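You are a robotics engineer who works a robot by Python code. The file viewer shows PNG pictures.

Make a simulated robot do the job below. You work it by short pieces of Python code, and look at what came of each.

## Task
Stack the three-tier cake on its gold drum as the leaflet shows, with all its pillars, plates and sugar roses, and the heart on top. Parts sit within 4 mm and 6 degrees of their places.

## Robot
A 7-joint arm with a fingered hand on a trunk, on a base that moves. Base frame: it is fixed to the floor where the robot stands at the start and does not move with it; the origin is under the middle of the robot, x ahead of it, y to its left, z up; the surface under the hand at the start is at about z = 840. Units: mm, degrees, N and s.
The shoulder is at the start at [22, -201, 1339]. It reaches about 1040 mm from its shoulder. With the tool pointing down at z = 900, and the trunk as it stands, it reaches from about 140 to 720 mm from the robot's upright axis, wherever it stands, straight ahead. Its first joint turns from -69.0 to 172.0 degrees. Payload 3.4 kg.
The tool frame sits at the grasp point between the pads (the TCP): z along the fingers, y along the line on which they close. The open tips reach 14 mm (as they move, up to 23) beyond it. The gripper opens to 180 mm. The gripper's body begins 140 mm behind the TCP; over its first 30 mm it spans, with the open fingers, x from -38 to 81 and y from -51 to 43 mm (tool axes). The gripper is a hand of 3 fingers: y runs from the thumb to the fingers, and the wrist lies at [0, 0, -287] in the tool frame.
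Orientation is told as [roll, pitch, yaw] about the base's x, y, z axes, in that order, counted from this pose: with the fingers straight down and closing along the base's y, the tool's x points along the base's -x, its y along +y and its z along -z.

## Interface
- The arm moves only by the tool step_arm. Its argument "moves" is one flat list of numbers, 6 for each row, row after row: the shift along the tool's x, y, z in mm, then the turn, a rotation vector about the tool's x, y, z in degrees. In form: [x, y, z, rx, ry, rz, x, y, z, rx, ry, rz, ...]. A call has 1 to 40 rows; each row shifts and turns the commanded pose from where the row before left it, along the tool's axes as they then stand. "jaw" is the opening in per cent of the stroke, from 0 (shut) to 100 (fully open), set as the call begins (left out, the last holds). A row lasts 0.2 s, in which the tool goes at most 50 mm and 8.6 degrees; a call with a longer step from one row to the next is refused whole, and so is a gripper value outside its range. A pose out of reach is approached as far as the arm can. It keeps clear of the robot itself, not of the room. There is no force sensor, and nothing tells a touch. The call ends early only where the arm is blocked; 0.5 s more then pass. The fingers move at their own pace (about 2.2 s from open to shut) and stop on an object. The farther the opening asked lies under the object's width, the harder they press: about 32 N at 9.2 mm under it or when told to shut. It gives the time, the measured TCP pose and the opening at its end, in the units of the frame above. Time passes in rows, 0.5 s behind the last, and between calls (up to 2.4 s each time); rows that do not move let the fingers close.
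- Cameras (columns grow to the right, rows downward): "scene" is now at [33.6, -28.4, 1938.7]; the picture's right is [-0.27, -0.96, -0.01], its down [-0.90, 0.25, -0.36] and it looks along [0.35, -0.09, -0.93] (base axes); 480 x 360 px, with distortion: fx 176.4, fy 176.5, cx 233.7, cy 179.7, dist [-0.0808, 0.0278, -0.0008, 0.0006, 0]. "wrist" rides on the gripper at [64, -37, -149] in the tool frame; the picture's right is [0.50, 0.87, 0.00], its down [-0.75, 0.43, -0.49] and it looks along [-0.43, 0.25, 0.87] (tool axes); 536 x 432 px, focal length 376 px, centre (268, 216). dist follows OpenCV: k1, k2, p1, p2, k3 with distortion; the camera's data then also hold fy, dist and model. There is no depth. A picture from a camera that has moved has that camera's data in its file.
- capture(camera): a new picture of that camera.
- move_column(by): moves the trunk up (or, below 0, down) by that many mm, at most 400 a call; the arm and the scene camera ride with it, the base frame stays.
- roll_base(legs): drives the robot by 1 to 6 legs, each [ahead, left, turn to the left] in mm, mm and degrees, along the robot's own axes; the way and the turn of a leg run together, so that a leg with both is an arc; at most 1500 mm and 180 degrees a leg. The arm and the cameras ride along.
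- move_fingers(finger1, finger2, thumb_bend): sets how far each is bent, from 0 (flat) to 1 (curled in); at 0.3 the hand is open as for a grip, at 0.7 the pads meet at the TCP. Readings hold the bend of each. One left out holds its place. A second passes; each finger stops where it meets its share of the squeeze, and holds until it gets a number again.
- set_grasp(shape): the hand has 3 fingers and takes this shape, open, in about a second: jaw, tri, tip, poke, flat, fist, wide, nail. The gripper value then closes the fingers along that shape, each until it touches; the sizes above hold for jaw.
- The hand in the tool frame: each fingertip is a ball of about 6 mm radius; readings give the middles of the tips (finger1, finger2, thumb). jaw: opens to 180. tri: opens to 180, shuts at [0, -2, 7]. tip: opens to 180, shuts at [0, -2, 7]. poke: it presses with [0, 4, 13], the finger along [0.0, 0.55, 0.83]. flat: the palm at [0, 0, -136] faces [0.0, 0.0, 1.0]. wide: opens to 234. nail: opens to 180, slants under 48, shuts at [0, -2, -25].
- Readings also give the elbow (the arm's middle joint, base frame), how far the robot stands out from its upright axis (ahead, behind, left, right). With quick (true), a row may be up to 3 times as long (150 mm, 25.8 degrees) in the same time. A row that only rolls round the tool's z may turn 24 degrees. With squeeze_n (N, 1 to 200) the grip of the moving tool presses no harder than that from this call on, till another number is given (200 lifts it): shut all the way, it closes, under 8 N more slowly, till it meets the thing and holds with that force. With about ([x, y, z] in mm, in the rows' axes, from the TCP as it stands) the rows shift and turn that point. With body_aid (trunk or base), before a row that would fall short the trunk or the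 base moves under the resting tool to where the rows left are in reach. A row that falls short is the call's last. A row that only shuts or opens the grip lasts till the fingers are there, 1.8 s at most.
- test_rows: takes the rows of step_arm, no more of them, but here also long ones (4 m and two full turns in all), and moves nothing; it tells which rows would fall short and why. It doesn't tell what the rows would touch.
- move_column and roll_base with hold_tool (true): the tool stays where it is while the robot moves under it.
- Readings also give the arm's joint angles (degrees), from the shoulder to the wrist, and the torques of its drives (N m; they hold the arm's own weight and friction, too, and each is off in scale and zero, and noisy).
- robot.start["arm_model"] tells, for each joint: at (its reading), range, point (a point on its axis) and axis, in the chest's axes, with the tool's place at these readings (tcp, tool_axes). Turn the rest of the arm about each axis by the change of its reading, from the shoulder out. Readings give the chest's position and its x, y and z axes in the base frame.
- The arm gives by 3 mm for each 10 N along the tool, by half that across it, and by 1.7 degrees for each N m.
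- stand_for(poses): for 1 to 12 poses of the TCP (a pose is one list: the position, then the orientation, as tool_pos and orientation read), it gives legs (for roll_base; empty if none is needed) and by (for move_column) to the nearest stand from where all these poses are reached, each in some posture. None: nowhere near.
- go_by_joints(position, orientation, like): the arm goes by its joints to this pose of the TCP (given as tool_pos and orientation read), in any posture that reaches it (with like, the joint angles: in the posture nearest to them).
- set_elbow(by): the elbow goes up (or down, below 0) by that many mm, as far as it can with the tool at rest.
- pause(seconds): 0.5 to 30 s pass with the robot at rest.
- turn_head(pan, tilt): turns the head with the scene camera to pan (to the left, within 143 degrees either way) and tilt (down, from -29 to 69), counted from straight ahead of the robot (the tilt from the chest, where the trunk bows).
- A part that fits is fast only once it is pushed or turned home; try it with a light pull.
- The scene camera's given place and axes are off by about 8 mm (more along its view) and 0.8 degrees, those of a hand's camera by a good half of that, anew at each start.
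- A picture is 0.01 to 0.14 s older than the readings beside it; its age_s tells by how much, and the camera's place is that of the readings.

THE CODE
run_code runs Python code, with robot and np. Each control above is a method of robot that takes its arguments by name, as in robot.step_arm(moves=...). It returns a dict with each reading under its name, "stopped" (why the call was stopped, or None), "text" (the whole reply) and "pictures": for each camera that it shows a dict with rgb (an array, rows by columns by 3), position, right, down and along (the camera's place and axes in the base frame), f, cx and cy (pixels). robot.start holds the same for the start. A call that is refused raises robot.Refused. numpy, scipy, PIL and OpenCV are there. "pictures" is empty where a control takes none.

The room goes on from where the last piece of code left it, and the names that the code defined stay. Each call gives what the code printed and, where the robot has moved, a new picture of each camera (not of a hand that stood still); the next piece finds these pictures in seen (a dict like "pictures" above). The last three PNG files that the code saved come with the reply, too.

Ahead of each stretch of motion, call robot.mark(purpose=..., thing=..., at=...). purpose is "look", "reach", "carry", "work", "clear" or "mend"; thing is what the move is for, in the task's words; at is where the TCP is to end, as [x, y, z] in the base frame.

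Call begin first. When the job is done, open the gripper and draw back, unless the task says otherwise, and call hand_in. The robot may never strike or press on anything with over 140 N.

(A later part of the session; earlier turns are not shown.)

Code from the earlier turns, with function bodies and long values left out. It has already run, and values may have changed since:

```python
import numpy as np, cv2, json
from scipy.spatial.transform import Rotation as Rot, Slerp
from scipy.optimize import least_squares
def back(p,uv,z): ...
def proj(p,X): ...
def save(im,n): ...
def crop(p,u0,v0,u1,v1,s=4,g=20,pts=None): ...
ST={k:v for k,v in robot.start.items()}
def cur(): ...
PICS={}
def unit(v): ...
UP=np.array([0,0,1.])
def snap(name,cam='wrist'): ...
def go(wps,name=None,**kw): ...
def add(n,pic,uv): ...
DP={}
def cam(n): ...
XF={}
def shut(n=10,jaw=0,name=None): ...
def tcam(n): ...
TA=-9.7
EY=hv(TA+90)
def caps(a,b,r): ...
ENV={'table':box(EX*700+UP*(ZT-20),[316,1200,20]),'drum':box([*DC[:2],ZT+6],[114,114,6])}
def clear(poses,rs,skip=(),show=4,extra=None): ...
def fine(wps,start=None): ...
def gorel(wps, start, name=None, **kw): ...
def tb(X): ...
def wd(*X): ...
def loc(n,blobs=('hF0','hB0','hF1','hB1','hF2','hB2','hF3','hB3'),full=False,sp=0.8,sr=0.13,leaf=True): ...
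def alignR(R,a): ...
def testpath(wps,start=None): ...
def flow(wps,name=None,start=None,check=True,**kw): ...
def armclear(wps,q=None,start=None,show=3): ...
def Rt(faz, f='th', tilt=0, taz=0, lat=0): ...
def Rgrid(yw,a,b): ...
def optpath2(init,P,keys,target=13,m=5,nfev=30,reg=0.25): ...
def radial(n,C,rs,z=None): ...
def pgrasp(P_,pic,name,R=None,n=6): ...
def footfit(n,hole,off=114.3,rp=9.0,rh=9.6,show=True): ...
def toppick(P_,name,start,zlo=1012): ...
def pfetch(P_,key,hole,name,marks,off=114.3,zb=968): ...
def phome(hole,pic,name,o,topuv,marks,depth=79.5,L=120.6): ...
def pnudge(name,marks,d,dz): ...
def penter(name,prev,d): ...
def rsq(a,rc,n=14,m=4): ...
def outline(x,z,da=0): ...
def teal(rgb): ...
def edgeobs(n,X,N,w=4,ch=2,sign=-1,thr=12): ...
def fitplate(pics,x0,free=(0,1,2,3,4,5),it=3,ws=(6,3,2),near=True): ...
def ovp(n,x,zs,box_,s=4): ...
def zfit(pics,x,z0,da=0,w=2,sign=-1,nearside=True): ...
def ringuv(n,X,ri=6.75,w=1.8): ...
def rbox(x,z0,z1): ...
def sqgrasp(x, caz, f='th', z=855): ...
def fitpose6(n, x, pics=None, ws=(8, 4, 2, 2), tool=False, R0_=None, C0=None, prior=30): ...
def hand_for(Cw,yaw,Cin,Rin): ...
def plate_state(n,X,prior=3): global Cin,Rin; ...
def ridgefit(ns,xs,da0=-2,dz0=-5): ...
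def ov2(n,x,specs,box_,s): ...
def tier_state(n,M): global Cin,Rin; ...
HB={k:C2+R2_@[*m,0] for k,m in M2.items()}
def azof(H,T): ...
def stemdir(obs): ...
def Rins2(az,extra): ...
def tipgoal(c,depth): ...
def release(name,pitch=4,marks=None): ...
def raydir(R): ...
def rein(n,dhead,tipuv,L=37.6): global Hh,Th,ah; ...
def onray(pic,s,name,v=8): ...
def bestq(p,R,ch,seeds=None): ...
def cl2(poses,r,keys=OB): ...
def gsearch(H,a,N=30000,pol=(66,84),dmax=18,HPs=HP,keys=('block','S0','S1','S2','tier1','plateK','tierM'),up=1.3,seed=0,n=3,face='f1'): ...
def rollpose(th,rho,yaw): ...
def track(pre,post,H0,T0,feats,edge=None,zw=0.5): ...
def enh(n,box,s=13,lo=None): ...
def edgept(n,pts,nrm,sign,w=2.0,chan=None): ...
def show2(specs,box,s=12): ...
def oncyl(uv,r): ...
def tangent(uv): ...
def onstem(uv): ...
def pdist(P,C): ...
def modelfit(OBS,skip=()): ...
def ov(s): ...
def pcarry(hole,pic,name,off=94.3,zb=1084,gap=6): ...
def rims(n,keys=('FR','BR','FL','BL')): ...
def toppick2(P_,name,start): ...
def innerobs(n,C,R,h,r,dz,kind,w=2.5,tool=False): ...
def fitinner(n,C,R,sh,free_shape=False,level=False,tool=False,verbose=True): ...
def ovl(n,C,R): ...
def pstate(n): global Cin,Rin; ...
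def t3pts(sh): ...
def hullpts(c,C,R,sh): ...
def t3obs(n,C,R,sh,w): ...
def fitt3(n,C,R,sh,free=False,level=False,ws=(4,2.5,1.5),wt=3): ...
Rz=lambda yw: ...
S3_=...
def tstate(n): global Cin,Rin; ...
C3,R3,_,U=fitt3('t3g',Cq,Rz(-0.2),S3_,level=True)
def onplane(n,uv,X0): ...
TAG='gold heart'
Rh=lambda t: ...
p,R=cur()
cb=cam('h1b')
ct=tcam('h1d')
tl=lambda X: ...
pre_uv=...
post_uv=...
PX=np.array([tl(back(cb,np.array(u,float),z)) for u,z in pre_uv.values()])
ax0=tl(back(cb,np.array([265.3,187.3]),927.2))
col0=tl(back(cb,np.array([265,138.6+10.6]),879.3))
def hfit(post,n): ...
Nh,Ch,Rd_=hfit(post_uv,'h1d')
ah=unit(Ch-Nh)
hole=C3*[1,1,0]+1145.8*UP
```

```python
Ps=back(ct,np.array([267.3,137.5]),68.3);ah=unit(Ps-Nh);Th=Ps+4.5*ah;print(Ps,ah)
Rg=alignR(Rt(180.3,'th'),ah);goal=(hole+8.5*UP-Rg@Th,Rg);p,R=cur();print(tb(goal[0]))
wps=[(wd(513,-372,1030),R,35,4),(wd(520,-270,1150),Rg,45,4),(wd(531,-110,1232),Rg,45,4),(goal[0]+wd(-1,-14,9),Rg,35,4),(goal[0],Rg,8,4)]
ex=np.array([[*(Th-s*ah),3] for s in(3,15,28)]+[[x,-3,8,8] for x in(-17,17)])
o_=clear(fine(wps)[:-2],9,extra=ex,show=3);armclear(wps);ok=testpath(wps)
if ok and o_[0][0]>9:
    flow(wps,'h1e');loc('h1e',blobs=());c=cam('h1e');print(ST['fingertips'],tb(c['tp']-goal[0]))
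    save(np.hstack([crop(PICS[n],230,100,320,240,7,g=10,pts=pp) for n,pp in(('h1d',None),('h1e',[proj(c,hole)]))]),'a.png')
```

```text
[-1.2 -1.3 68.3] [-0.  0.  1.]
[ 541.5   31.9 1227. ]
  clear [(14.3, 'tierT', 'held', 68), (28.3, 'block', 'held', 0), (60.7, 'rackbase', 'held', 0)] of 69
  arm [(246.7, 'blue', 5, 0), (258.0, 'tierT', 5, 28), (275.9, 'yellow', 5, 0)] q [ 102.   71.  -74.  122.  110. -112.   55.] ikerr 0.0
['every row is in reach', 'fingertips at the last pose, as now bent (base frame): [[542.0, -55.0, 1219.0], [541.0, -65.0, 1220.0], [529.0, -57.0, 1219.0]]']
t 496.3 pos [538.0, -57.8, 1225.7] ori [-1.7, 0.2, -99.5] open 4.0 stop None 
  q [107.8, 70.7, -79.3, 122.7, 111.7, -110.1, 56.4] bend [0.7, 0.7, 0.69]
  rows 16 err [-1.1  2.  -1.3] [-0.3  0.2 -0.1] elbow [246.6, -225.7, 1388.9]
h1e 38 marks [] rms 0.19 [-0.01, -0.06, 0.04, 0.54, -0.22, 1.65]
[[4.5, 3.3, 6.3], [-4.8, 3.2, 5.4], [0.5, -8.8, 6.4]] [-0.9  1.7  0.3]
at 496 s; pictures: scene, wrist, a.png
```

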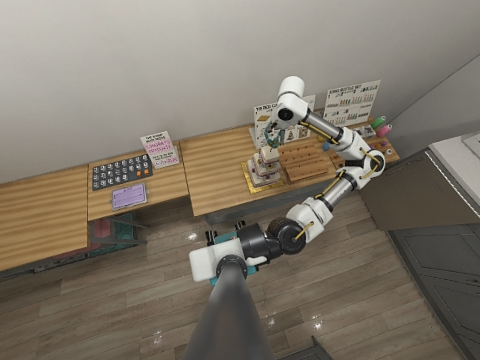

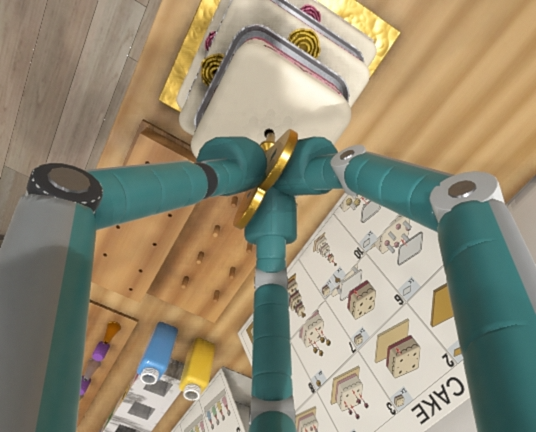

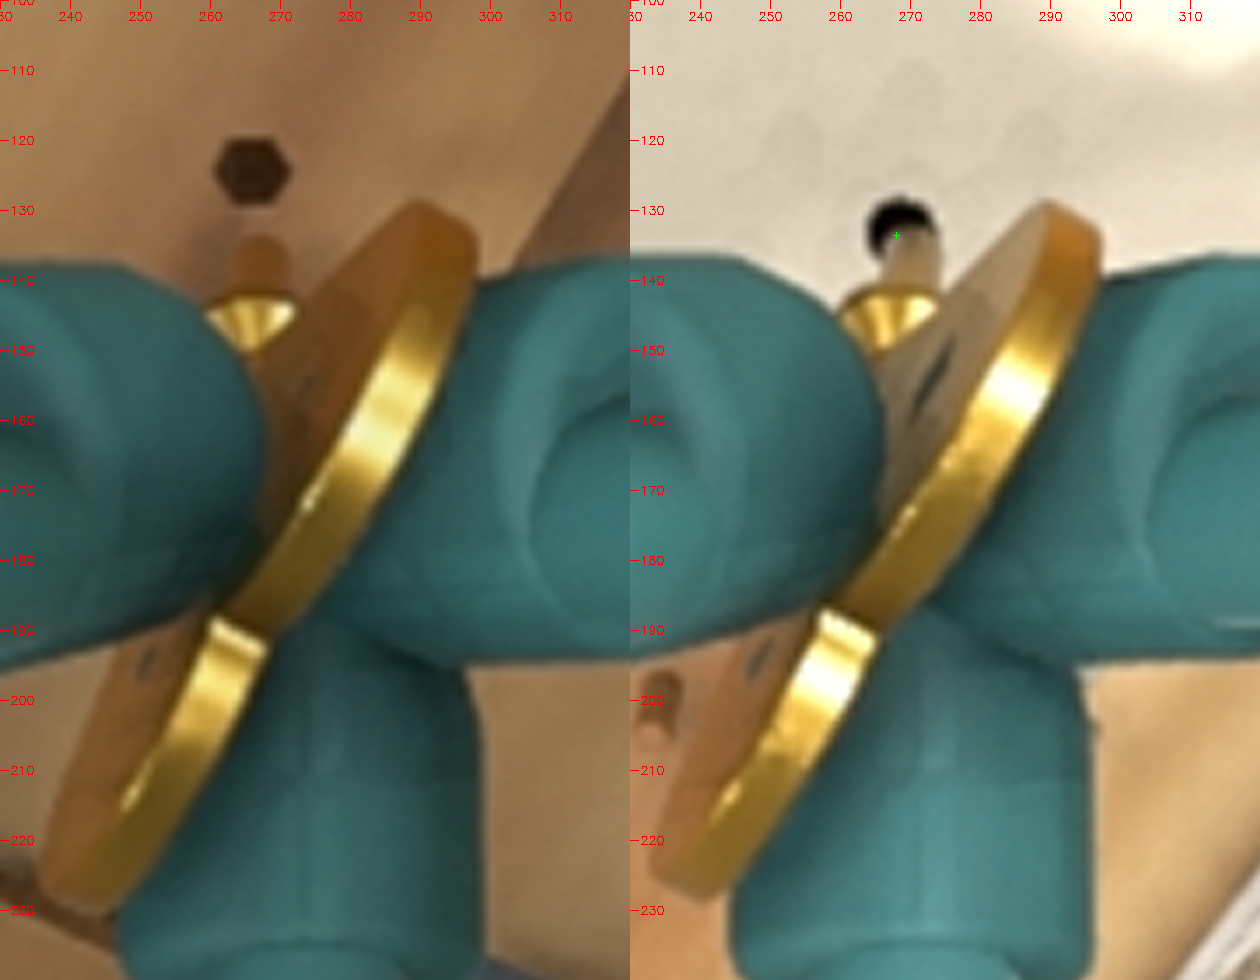

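```python
XF['top0']=hole.copy();add('top0','h1e',np.array([268.7,133.2]));loc('h1e',blobs=());c=cam('h1e')
Nh=back(ct,np.array([261,189.2]),-4.5);Ps=back(ct,np.array([270.2,136.9]),68.3);ah=unit(Ps-Nh);Th=Ps+4.5*ah;print(Nh,Ps,tb(c['tR']@ah).round(3),tb(c['tp']+c['tR']@Th-hole))
xh=unit(back(ct,np.array([293.5,130.6]),6.5)-back(ct,np.array([237.3,227.3]),1.5));x0=unit(back(ct,np.array([294.7,129]),8.7)-back(ct,np.array([241,226]),3.7))
print('yaw in hand vs before',np.degrees(np.arctan2(xh[1],xh[0])),np.degrees(np.arctan2(x0[1],x0[0])))
Rg=alignR(c['tR'],ah);g=hole+2.3*UP-Rg@Th;print(tb(g-c['tp']))
gorel([(g+2*UP,Rg,3,1.5),(g,Rg,2,1)],'h1e','h1f');loc('h1f',blobs=());c=cam('h1f');print(tb(c['tp']+c['tR']@Th-hole),proj(c,hole),proj(ct,Th),proj(ct,Ps))
save(np.hstack([crop(PICS['h1f'],250,115,290,160,14,g=5,pts=[proj(c,hole)]),crop(PICS['h1f'],230,110,320,236,5,g=10)]),'a.png')
```

```text
h1e 39 marks ['top0'] rms 0.19 [0.02, -0.06, 0.08, 0.28, -0.51, 1.85]
[-1.  -4.5 -4.5] [-0.1 -0.1 68.3] [ 0.  0. -1.] [0.3 2.3 9. ]
yaw in hand vs before -0.8377947404866013 -2.1027442575679496
[ 2.  -1.  -6.8]
t 497.3 pos [541.5, -61.7, 1219.2] ori [-3.4, -0.6, -99.5] open 3.3 stop None 
  q [107.0, 69.5, -80.0, 121.2, 111.4, -111.0, 56.1] bend [0.7, 0.7, 0.69]
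  err [ 1.4 -2.1 -1.6] [ 0.1 -0.1 -0.1]
h1f 36 marks [] rms 0.20 [0.06, 0.08, 0.07, -0.08, 0.89, 1.22]
[ 1.5 -0.7  2. ] [269.2 131.5] [270.6 134.7] [270.2 136.9]
at 497 s; pictures: scene, wrist, a.png
```

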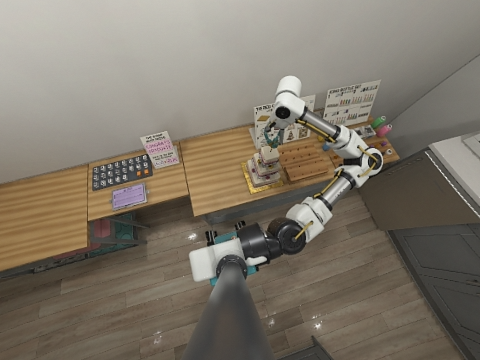

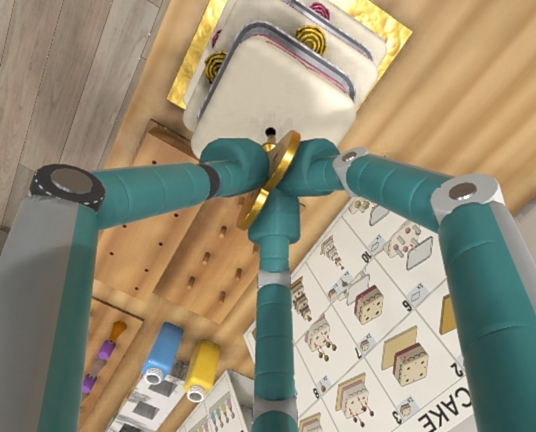

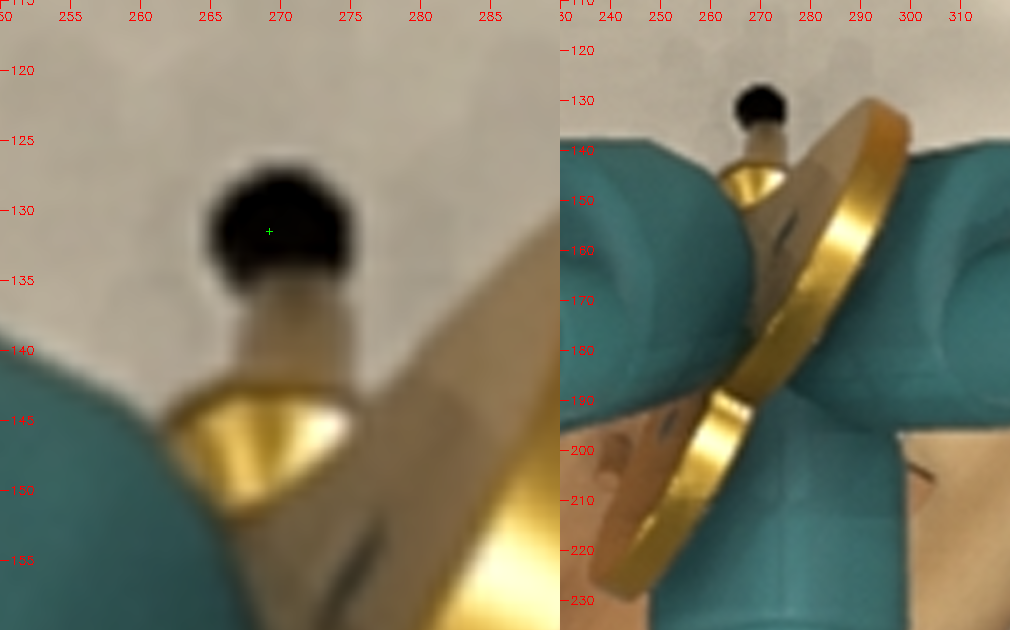

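```python
def hupd(n,holeuv,notchuv,psuv):
    global Nh,Ps,ah,Th
    add('top0',n,np.array(holeuv,float));loc(n,blobs=());c=cam(n);Nh=back(ct,np.array(notchuv,float),-4.5);Ps=back(ct,np.array(psuv,float),68.3);ah=unit(Ps-Nh);Th=Ps+4.5*ah
    hs=back(c,np.array(holeuv,float),hole[2]);d=hs-(c['tp']+c['tR']@Ps);print('shoulder->hole',tb(d).round(2).tolist(),'axis',tb(c['tR']@ah).round(3).tolist());return c,d
c,d=hupd('h1f',(270.2,132),(264.5,190.2),(271.2,138))
p,R=cur();go([(p+d*[1,1,0]-1.5*UP,R,2,1)],'h1g');loc('h1g',blobs=())
save(np.hstack([crop(PICS['h1g'],250,115,290,160,14,g=5),crop(PICS['h1g'],230,110,320,236,5,g=10)]),'a.png')
```

```text
h1f 37 marks ['top0'] rms 0.20 [0.06, 0.03, 0.1, -0.62, 0.94, 1.27]
shoulder->hole [-1.63, 0.99, -6.45] axis [-0.008, -0.005, -1.0]
t 498.2 pos [537.9, -59.3, 1218.8] ori [-3.4, -0.6, -99.5] open 3.0 stop None 
  q [106.9, 69.8, -80.0, 121.8, 111.5, -110.9, 56.4] bend [0.7, 0.7, 0.69]
  err [-2.2  1.1  1.1] [-0.  0.  0.]
h1g 35 marks [] rms 0.19 [0.0, 0.01, 0.07, 0.54, -0.03, 0.93]
at 498 s; pictures: scene, wrist, a.png
```

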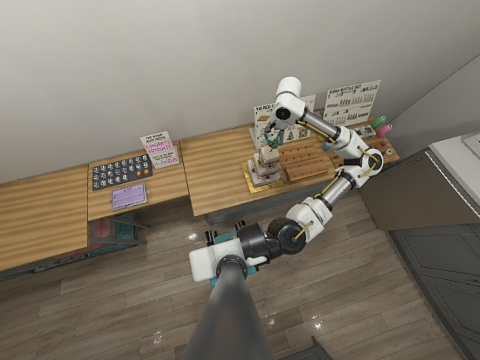

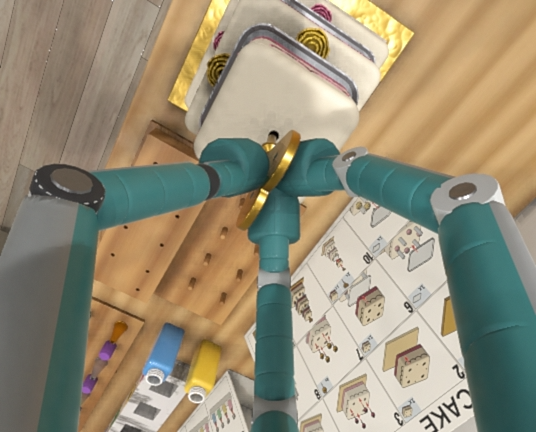

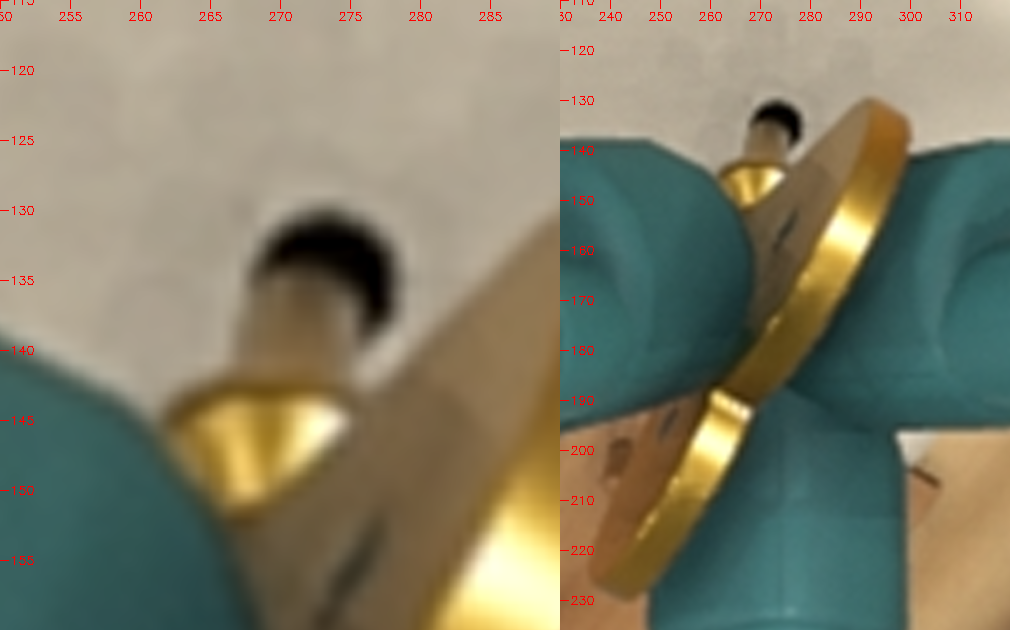

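```python
c,d=hupd('h1g',(273.2,135.2),(264.3,190.2),(271,138))
p,R=cur();e=0.75*d*[1,1,0];go([(p+e-0.7*UP,R,2,1),(p+e-11*UP,R,2.2,1)],'h1h');loc('h1h',blobs=());c=cam('h1h');print(tb(c['tp']+c['tR']@Ps-hole))
save(np.hstack([crop(PICS['h1h'],250,115,290,160,14,g=5,pts=[proj(c,hole)]),crop(PICS['h1h'],230,110,320,236,5,g=10)]),'a.png')
```

```text
h1g 36 marks ['top0'] rms 0.18 [0.03, 0.02, 0.1, 0.49, -0.32, 1.08]
shoulder->hole [0.91, 0.48, -5.87] axis [-0.008, -0.005, -1.0]
t 499.8 pos [538.6, -58.9, 1207.4] ori [-3.4, -0.6, -99.5] open 3.0 stop None 
  q [105.7, 70.3, -80.4, 122.6, 110.3, -109.8, 56.2] bend [0.7, 0.7, 0.69]
  err [-0.   0.2 -0.4] [-0.  0.  0.]
h1h 32 marks [] rms 0.20 [-0.0, 0.03, 0.03, 0.24, -0.47, 0.56]
[-0.5 -0.1 -6. ]
at 500 s; pictures: scene, wrist, a.png
```

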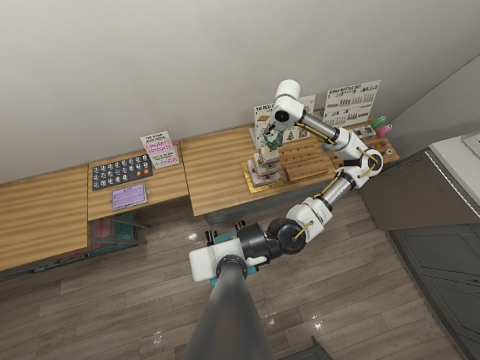

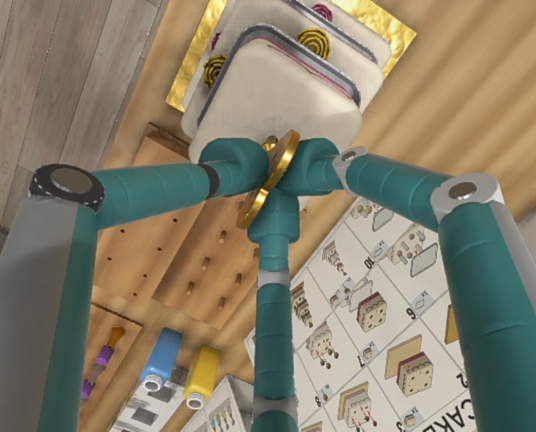

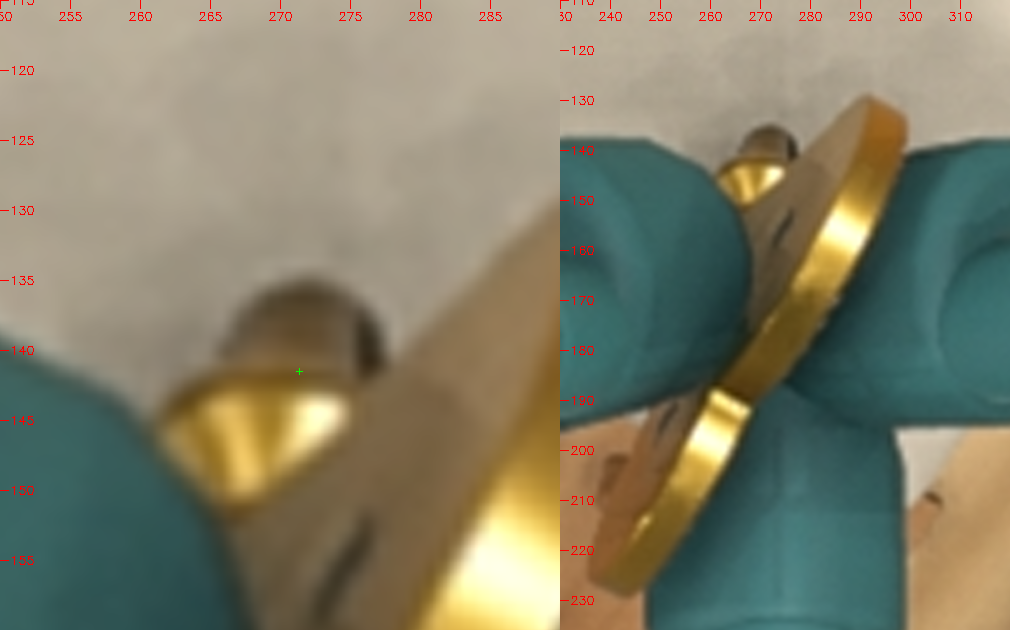

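```python
c=cam('h1h');Ch=Nh+48*ah;R=Rot.from_euler('z',1.1,degrees=True).as_matrix()@c['tR'];g=hole-0.5*UP+wd(0.2,0.2,0)-R@Ch;print(tb(g-c['tp']))
gorel([(g+5*UP,R,5,1),(g,R,2,1)],'h1h','h1i');loc('h1i',blobs=());c=cam('h1i');print(tb(c['tp']+c['tR']@Ch-hole),ST['fingertips'])
save(np.hstack([crop(PICS[n],230,110,320,236,6,g=10) for n in('h1h','h1i')]),'a.png')
```

```text
[  0.5   0.2 -19.3]
t 501.5 pos [539.9, -59.4, 1188.2] ori [-3.4, -0.6, -98.4] open 3.4 stop None 
  q [103.6, 70.9, -81.1, 123.6, 108.3, -107.9, 54.7] bend [0.7, 0.7, 0.69]
  err [ 0.5 -0.1 -0.4] [ 0. -0. -0.]
h1i 32 marks [] rms 0.19 [0.05, 0.04, 0.01, 0.08, -0.14, 0.53]
[ 0.8  0.1 -0.4] [[4.4, 2.7, 6.9], [-5.4, 2.8, 6.3], [0.0, -8.6, 6.2]]
at 502 s; pictures: scene, wrist, a.png
```

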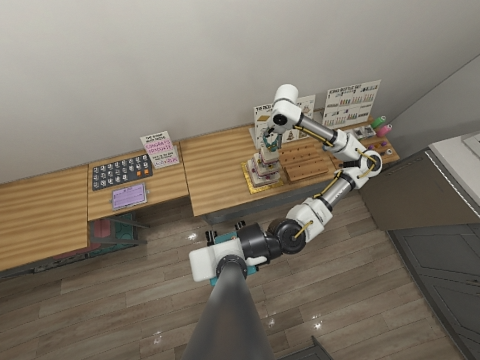

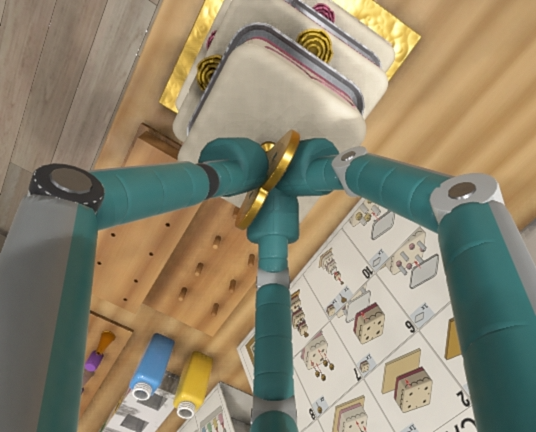

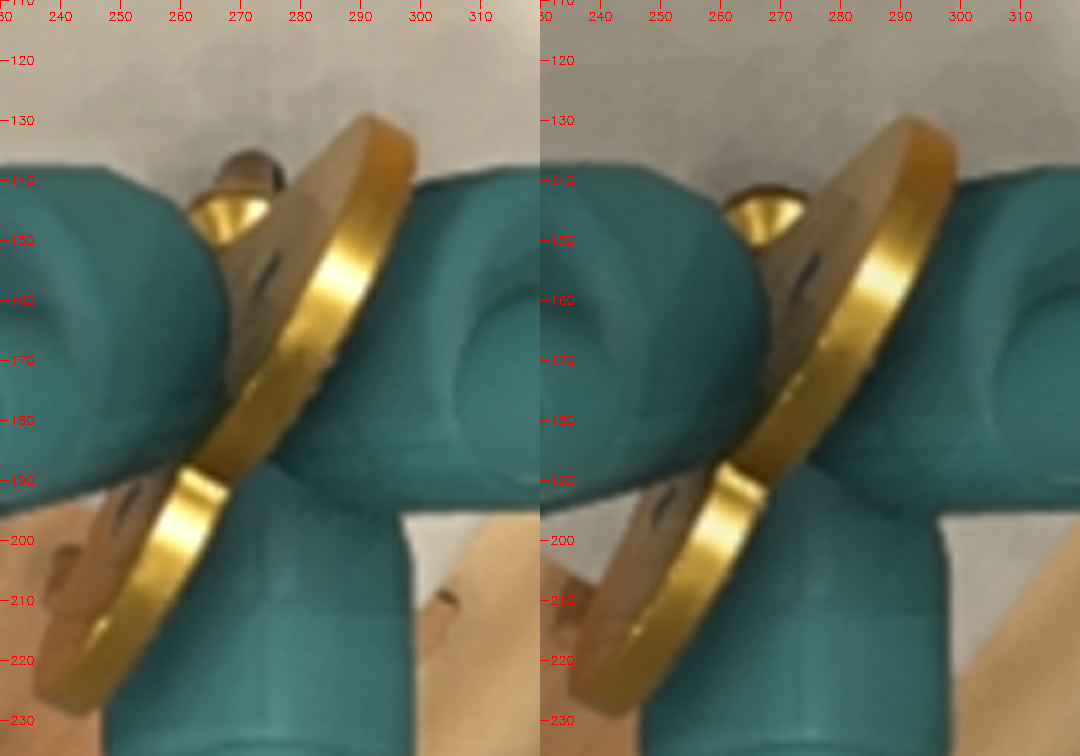

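```python
p,R=cur();robot.mark(purpose='clear',thing=TAG,at=(p+40*UP).round(1).tolist())
go([(p,R,1,1),(p+0.2*UP,R,1,1),(p+0.6*UP,R,1,1),(p+2*UP,R,2,1),(p+40*UP,R,12,3)],'h1j',jaw=16);loc('h1j',blobs=());c=cam('h1j')
save(crop(PICS['h1j'],220,90,330,210,8,g=10,pts=[proj(c,hole+z*UP) for z in(0,48.2)]),'a.png');print(proj(c,hole),proj(c,hole+48.2*UP))
```

```text
t 504.7 pos [541.3, -59.8, 1226.8] ori [-3.5, -0.5, -98.4] open 37.2 stop None 
  q [106.5, 69.2, -78.4, 120.9, 112.0, -112.1, 55.4] bend [0.62, 0.62, 0.62]
  err [ 1.4 -0.4 -1.4] [ 0.1  0.1 -0. ]
h1j 47 marks [] rms 0.17 [-0.0, 0.08, 0.0, -0.43, -0.37, 1.15]
[270.5 129.4] [265.7 155.7]
at 505 s; pictures: scene, wrist, a.png
```

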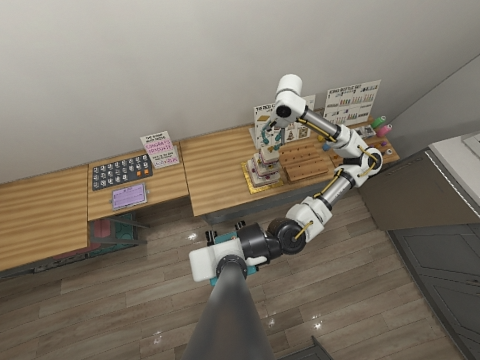

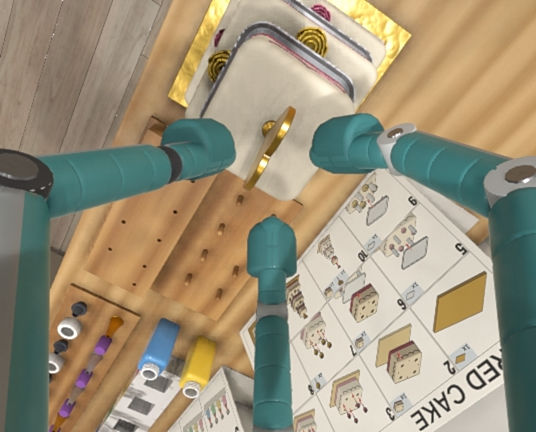

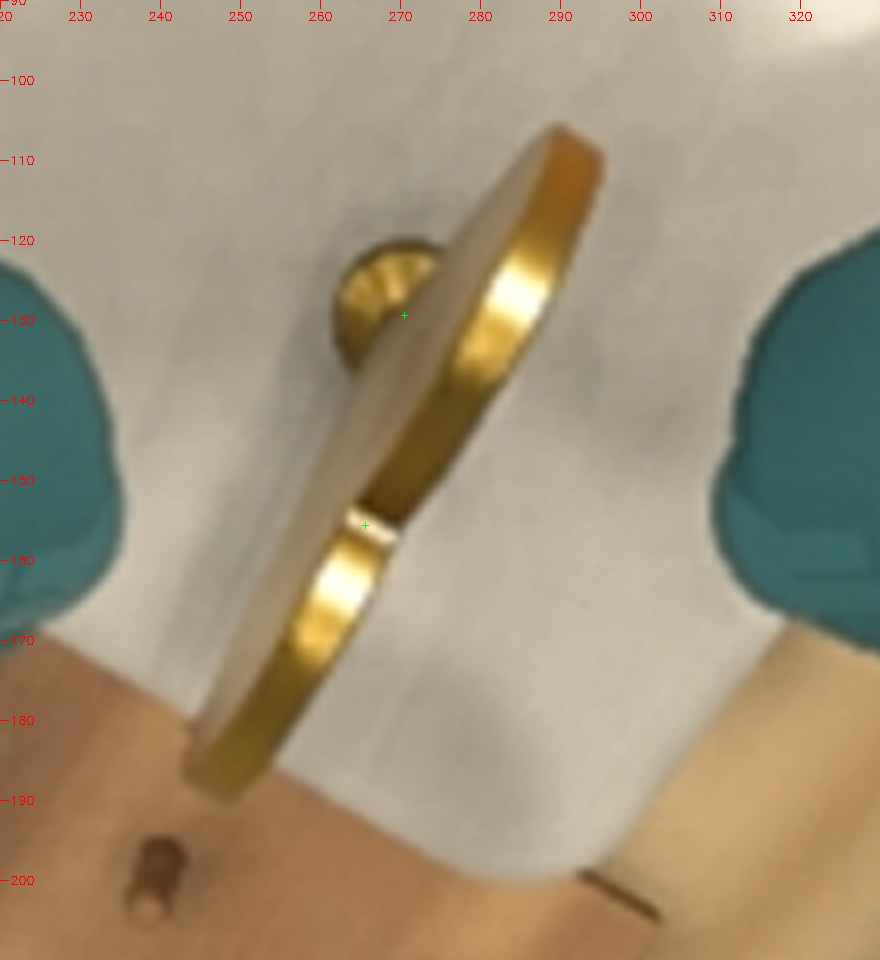

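```python
A=back(c,np.array([292.5,107.3]),hole[2]+37);B=back(c,np.array([245.7,188.7]),hole[2]+42);print('heart az',azof(B,A)-TA,'notch',tb(back(c,np.array([266.7,155.3]),hole[2]+48.2)))
ENV['heartT']=box2 if False else caps(hole+42*UP+13*EY,hole+42*UP-13*EY,13)
p,R=cur();Re_=Rt(-85,'f2',20,-85);Rh=lambda t:Rot.from_rotvec(t*Rot.from_matrix(Re_@R.T).as_rotvec()).as_matrix()@R
wps=[(p+wd(2,35,10),Rh(0.12),25,5),(wd(552,170,1243),Rh(0.6),40,6),(wd(560,300,1215),Re_,35,6)]
oo=[clear(fine(wps)[k:],r_,show=2)[0][0] for k,r_ in((0,25),(0,60),(3,90),(8,123))];armclear(wps);ok=testpath(wps)
if ok and min(oo)>8:
    robot.mark(purpose='clear',thing=TAG,at=wps[-1][0].round(1).tolist())
    flow(wps,'z1',jaw=100);loc('z1',blobs=());save(crop(PICS['z1'],130,70,410,400,3.3,g=0),'a.png')
```

```text
heart az 92.17416763648052 notch [ 538.6   31.7 1194. ]
  clear [(19.0, 'heartT', 'f2ball', 0), (68.4, 'tierT', 'f1ball', 0)] of 35
  clear [(36.0, 'heartT', 'f2ball', 2), (68.9, 'tierT', 'f2ball', 0)] of 35
  clear [(49.6, 'heartT', 'f2ball', 4), (78.9, 'tierT', 'f2ball', 0)] of 32
  clear [(63.2, 'heartT', 'f2pad', 3), (92.1, 'tierT', 'f2ball', 0)] of 27
  arm [(207.0, 'heartT', 15, 13), (252.3, 'tierT', 15, 11), (288.6, 'wall', 3, 14)] q [ 110.   25.  -87.  117.  110. -112.  118.] ikerr 0.0
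['every row is in reach', 'fingertips at the last pose, as now bent (base frame): [[623.0, 210.0, 1203.0], [599.0, 177.0, 1216.0], [579.0, 213.0, 1203.0]]']
t 507.1 pos [599.6, 201.9, 1215.5] ori [10.4, -17.4, -126.3] open 232.8 stop None 
  q [122.6, 22.8, -99.9, 117.1, 115.9, -100.3, 114.3] bend [0.1, 0.1, 0.31]
  rows 9 err [-2.9  0.5  0.5] [-0.2  0.  -0. ] elbow [446.7, -23.0, 1527.9]
z1 43 marks [] rms 0.17 [-0.06, 0.02, 0.17, 0.42, 0.82, 0.92]
at 507 s; pictures: scene, wrist, a.png
```

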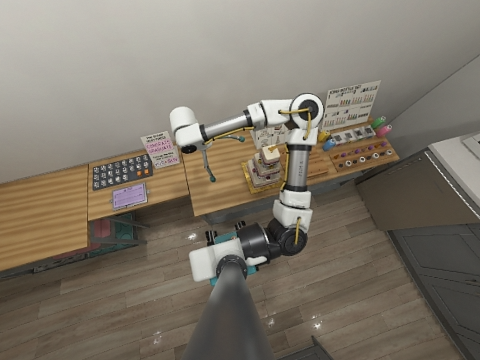

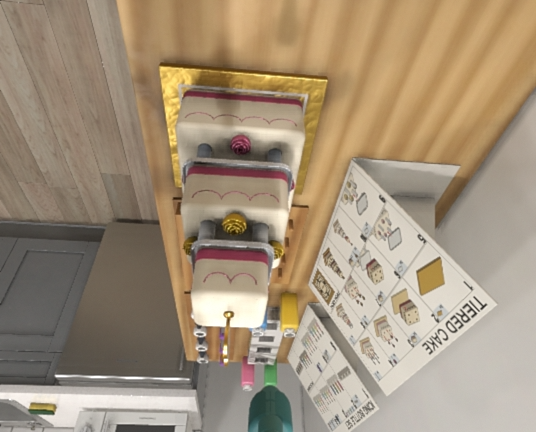

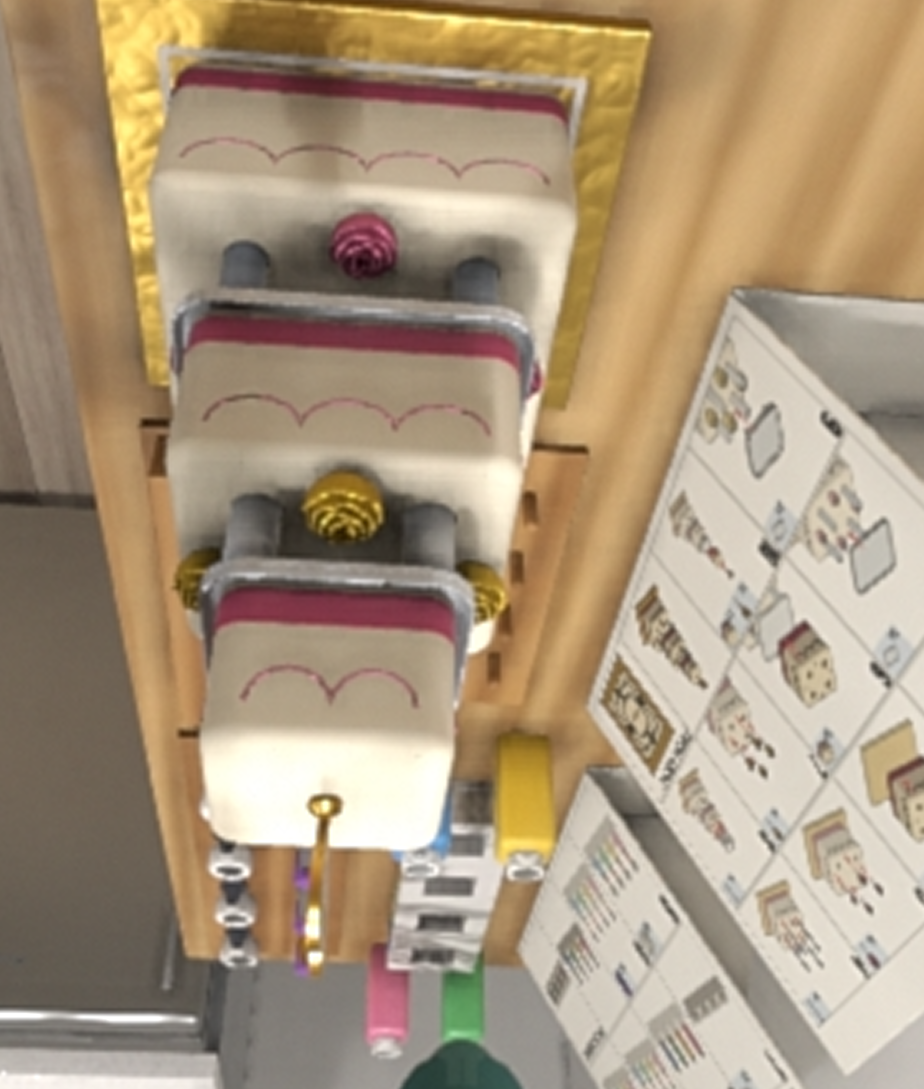

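```python
c=cam('z1');ctr=[538.5,32.3]
pts=[outline([*ctr,0.25,47,18.7],1089.3)[0][::2],outline([*ctr,0.25,68,22],981.6)[0][::2],np.array([wd(538.5+a*114,32.3+b*114,851.4) for a in(-1,1) for b in(-1,1)]),np.array([HB[k]+10.3*UP for k in 'FLBR']),np.array([wd(*ctr,1145.8+z) for z in(0,48.2)])]
U=proj(c,np.vstack(pts));im=crop(PICS['z1'],145,50,345,375,4.4,g=0,pts=U);save(cv2.rotate(im,cv2.ROTATE_180),'a.png')
try: fitt3('z1',hole.copy(),Rz(0),S3_,level=True)
except Exception as e: print(e)
cb=cam('h1b');A=back(cb,np.array([294.7,129]),916);B=back(cb,np.array([241,226]),921);print('same method on the rack (true 88.8):',azof(B,A)-TA)
p=snap('zs','scene');save(crop(p,80,60,400,260,4,g=0),'b.png')
```

```text
z1 45 rms 0.35 centre [538.51, 31.08, 1144.61] rpy [-0.0, 0.0, 0.21] in tool [-216.9   75.7  159.8] 
same method on the rack (true 88.8): 90.91180887975065
at 507 s; pictures: a.png, b.png
```

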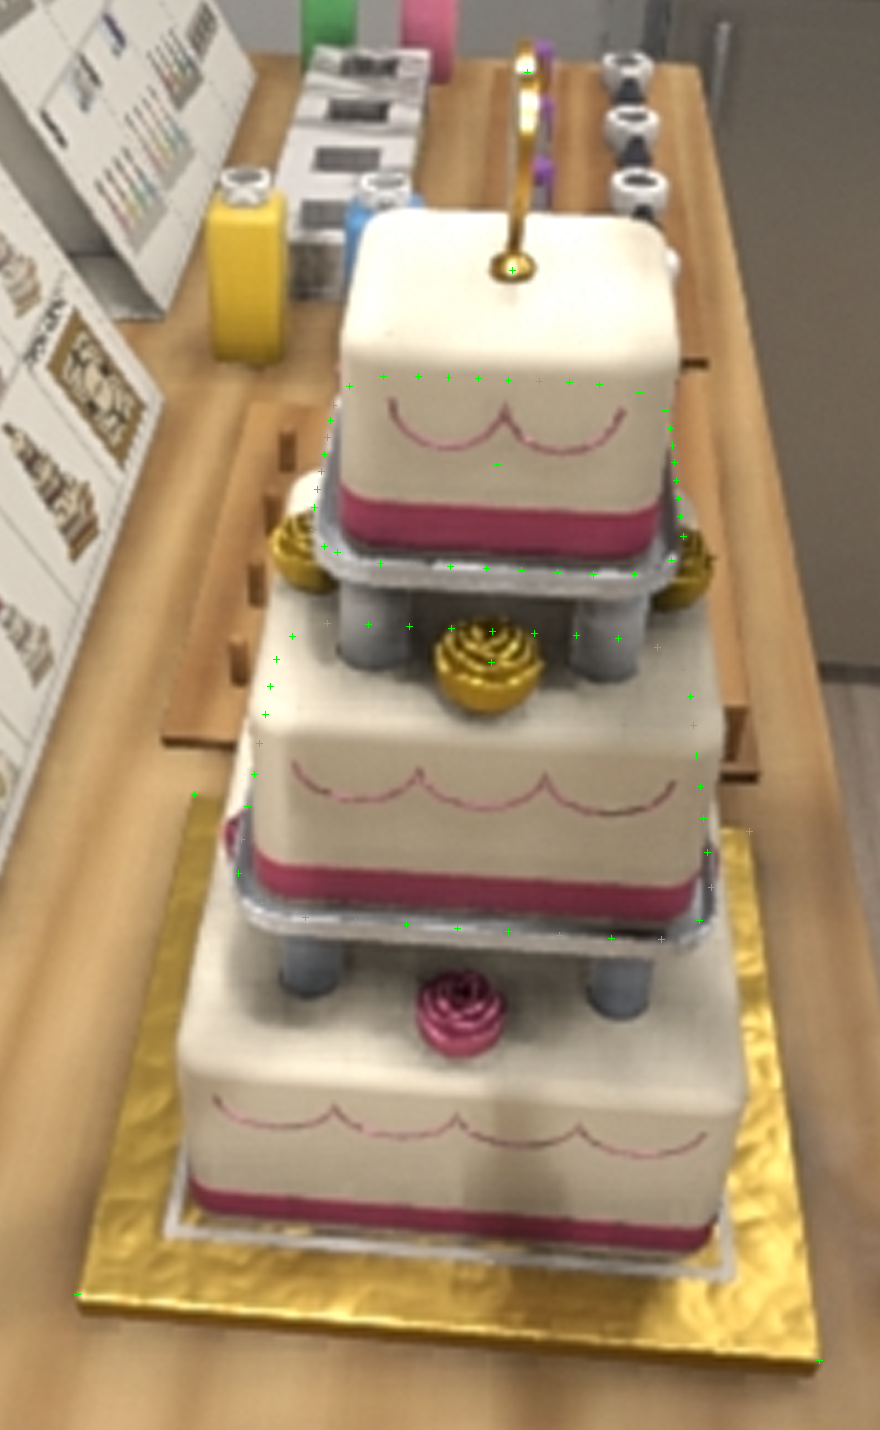

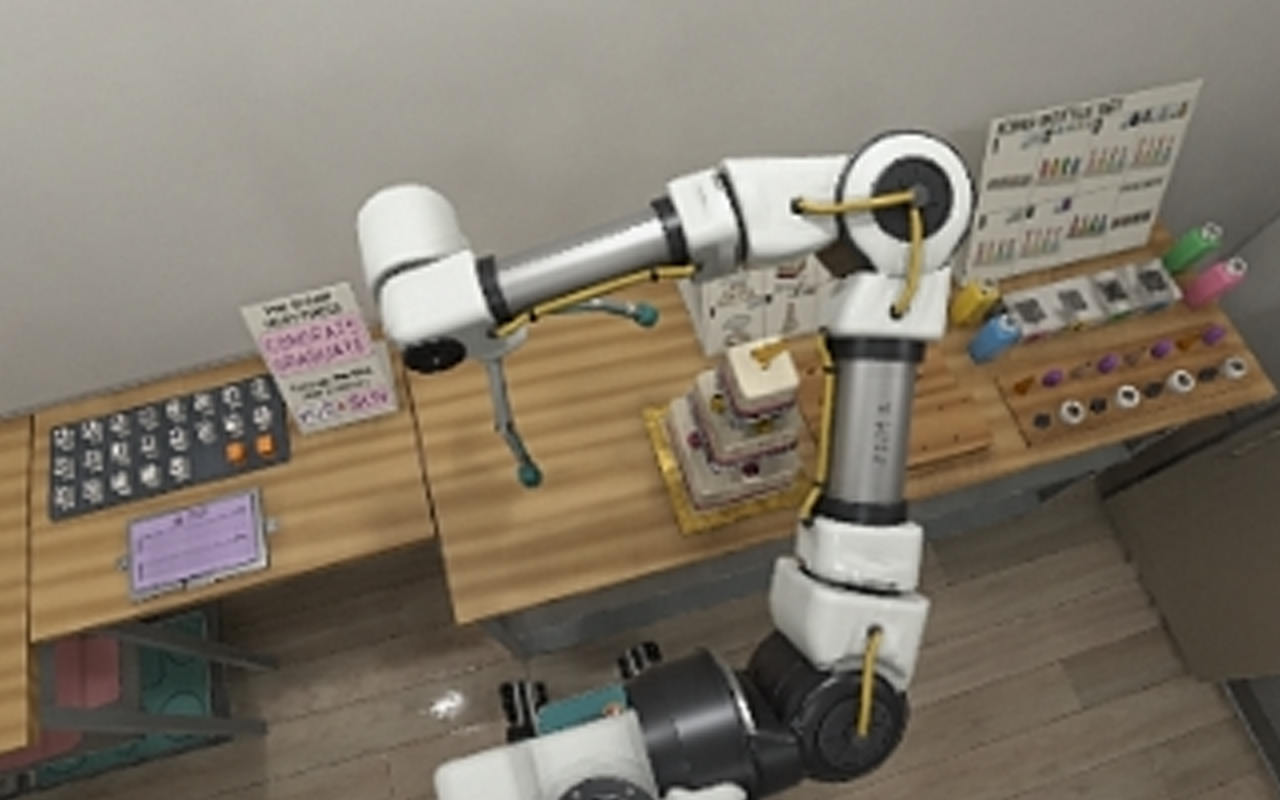

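Request:
hand_in()

```text
Handed in.
```

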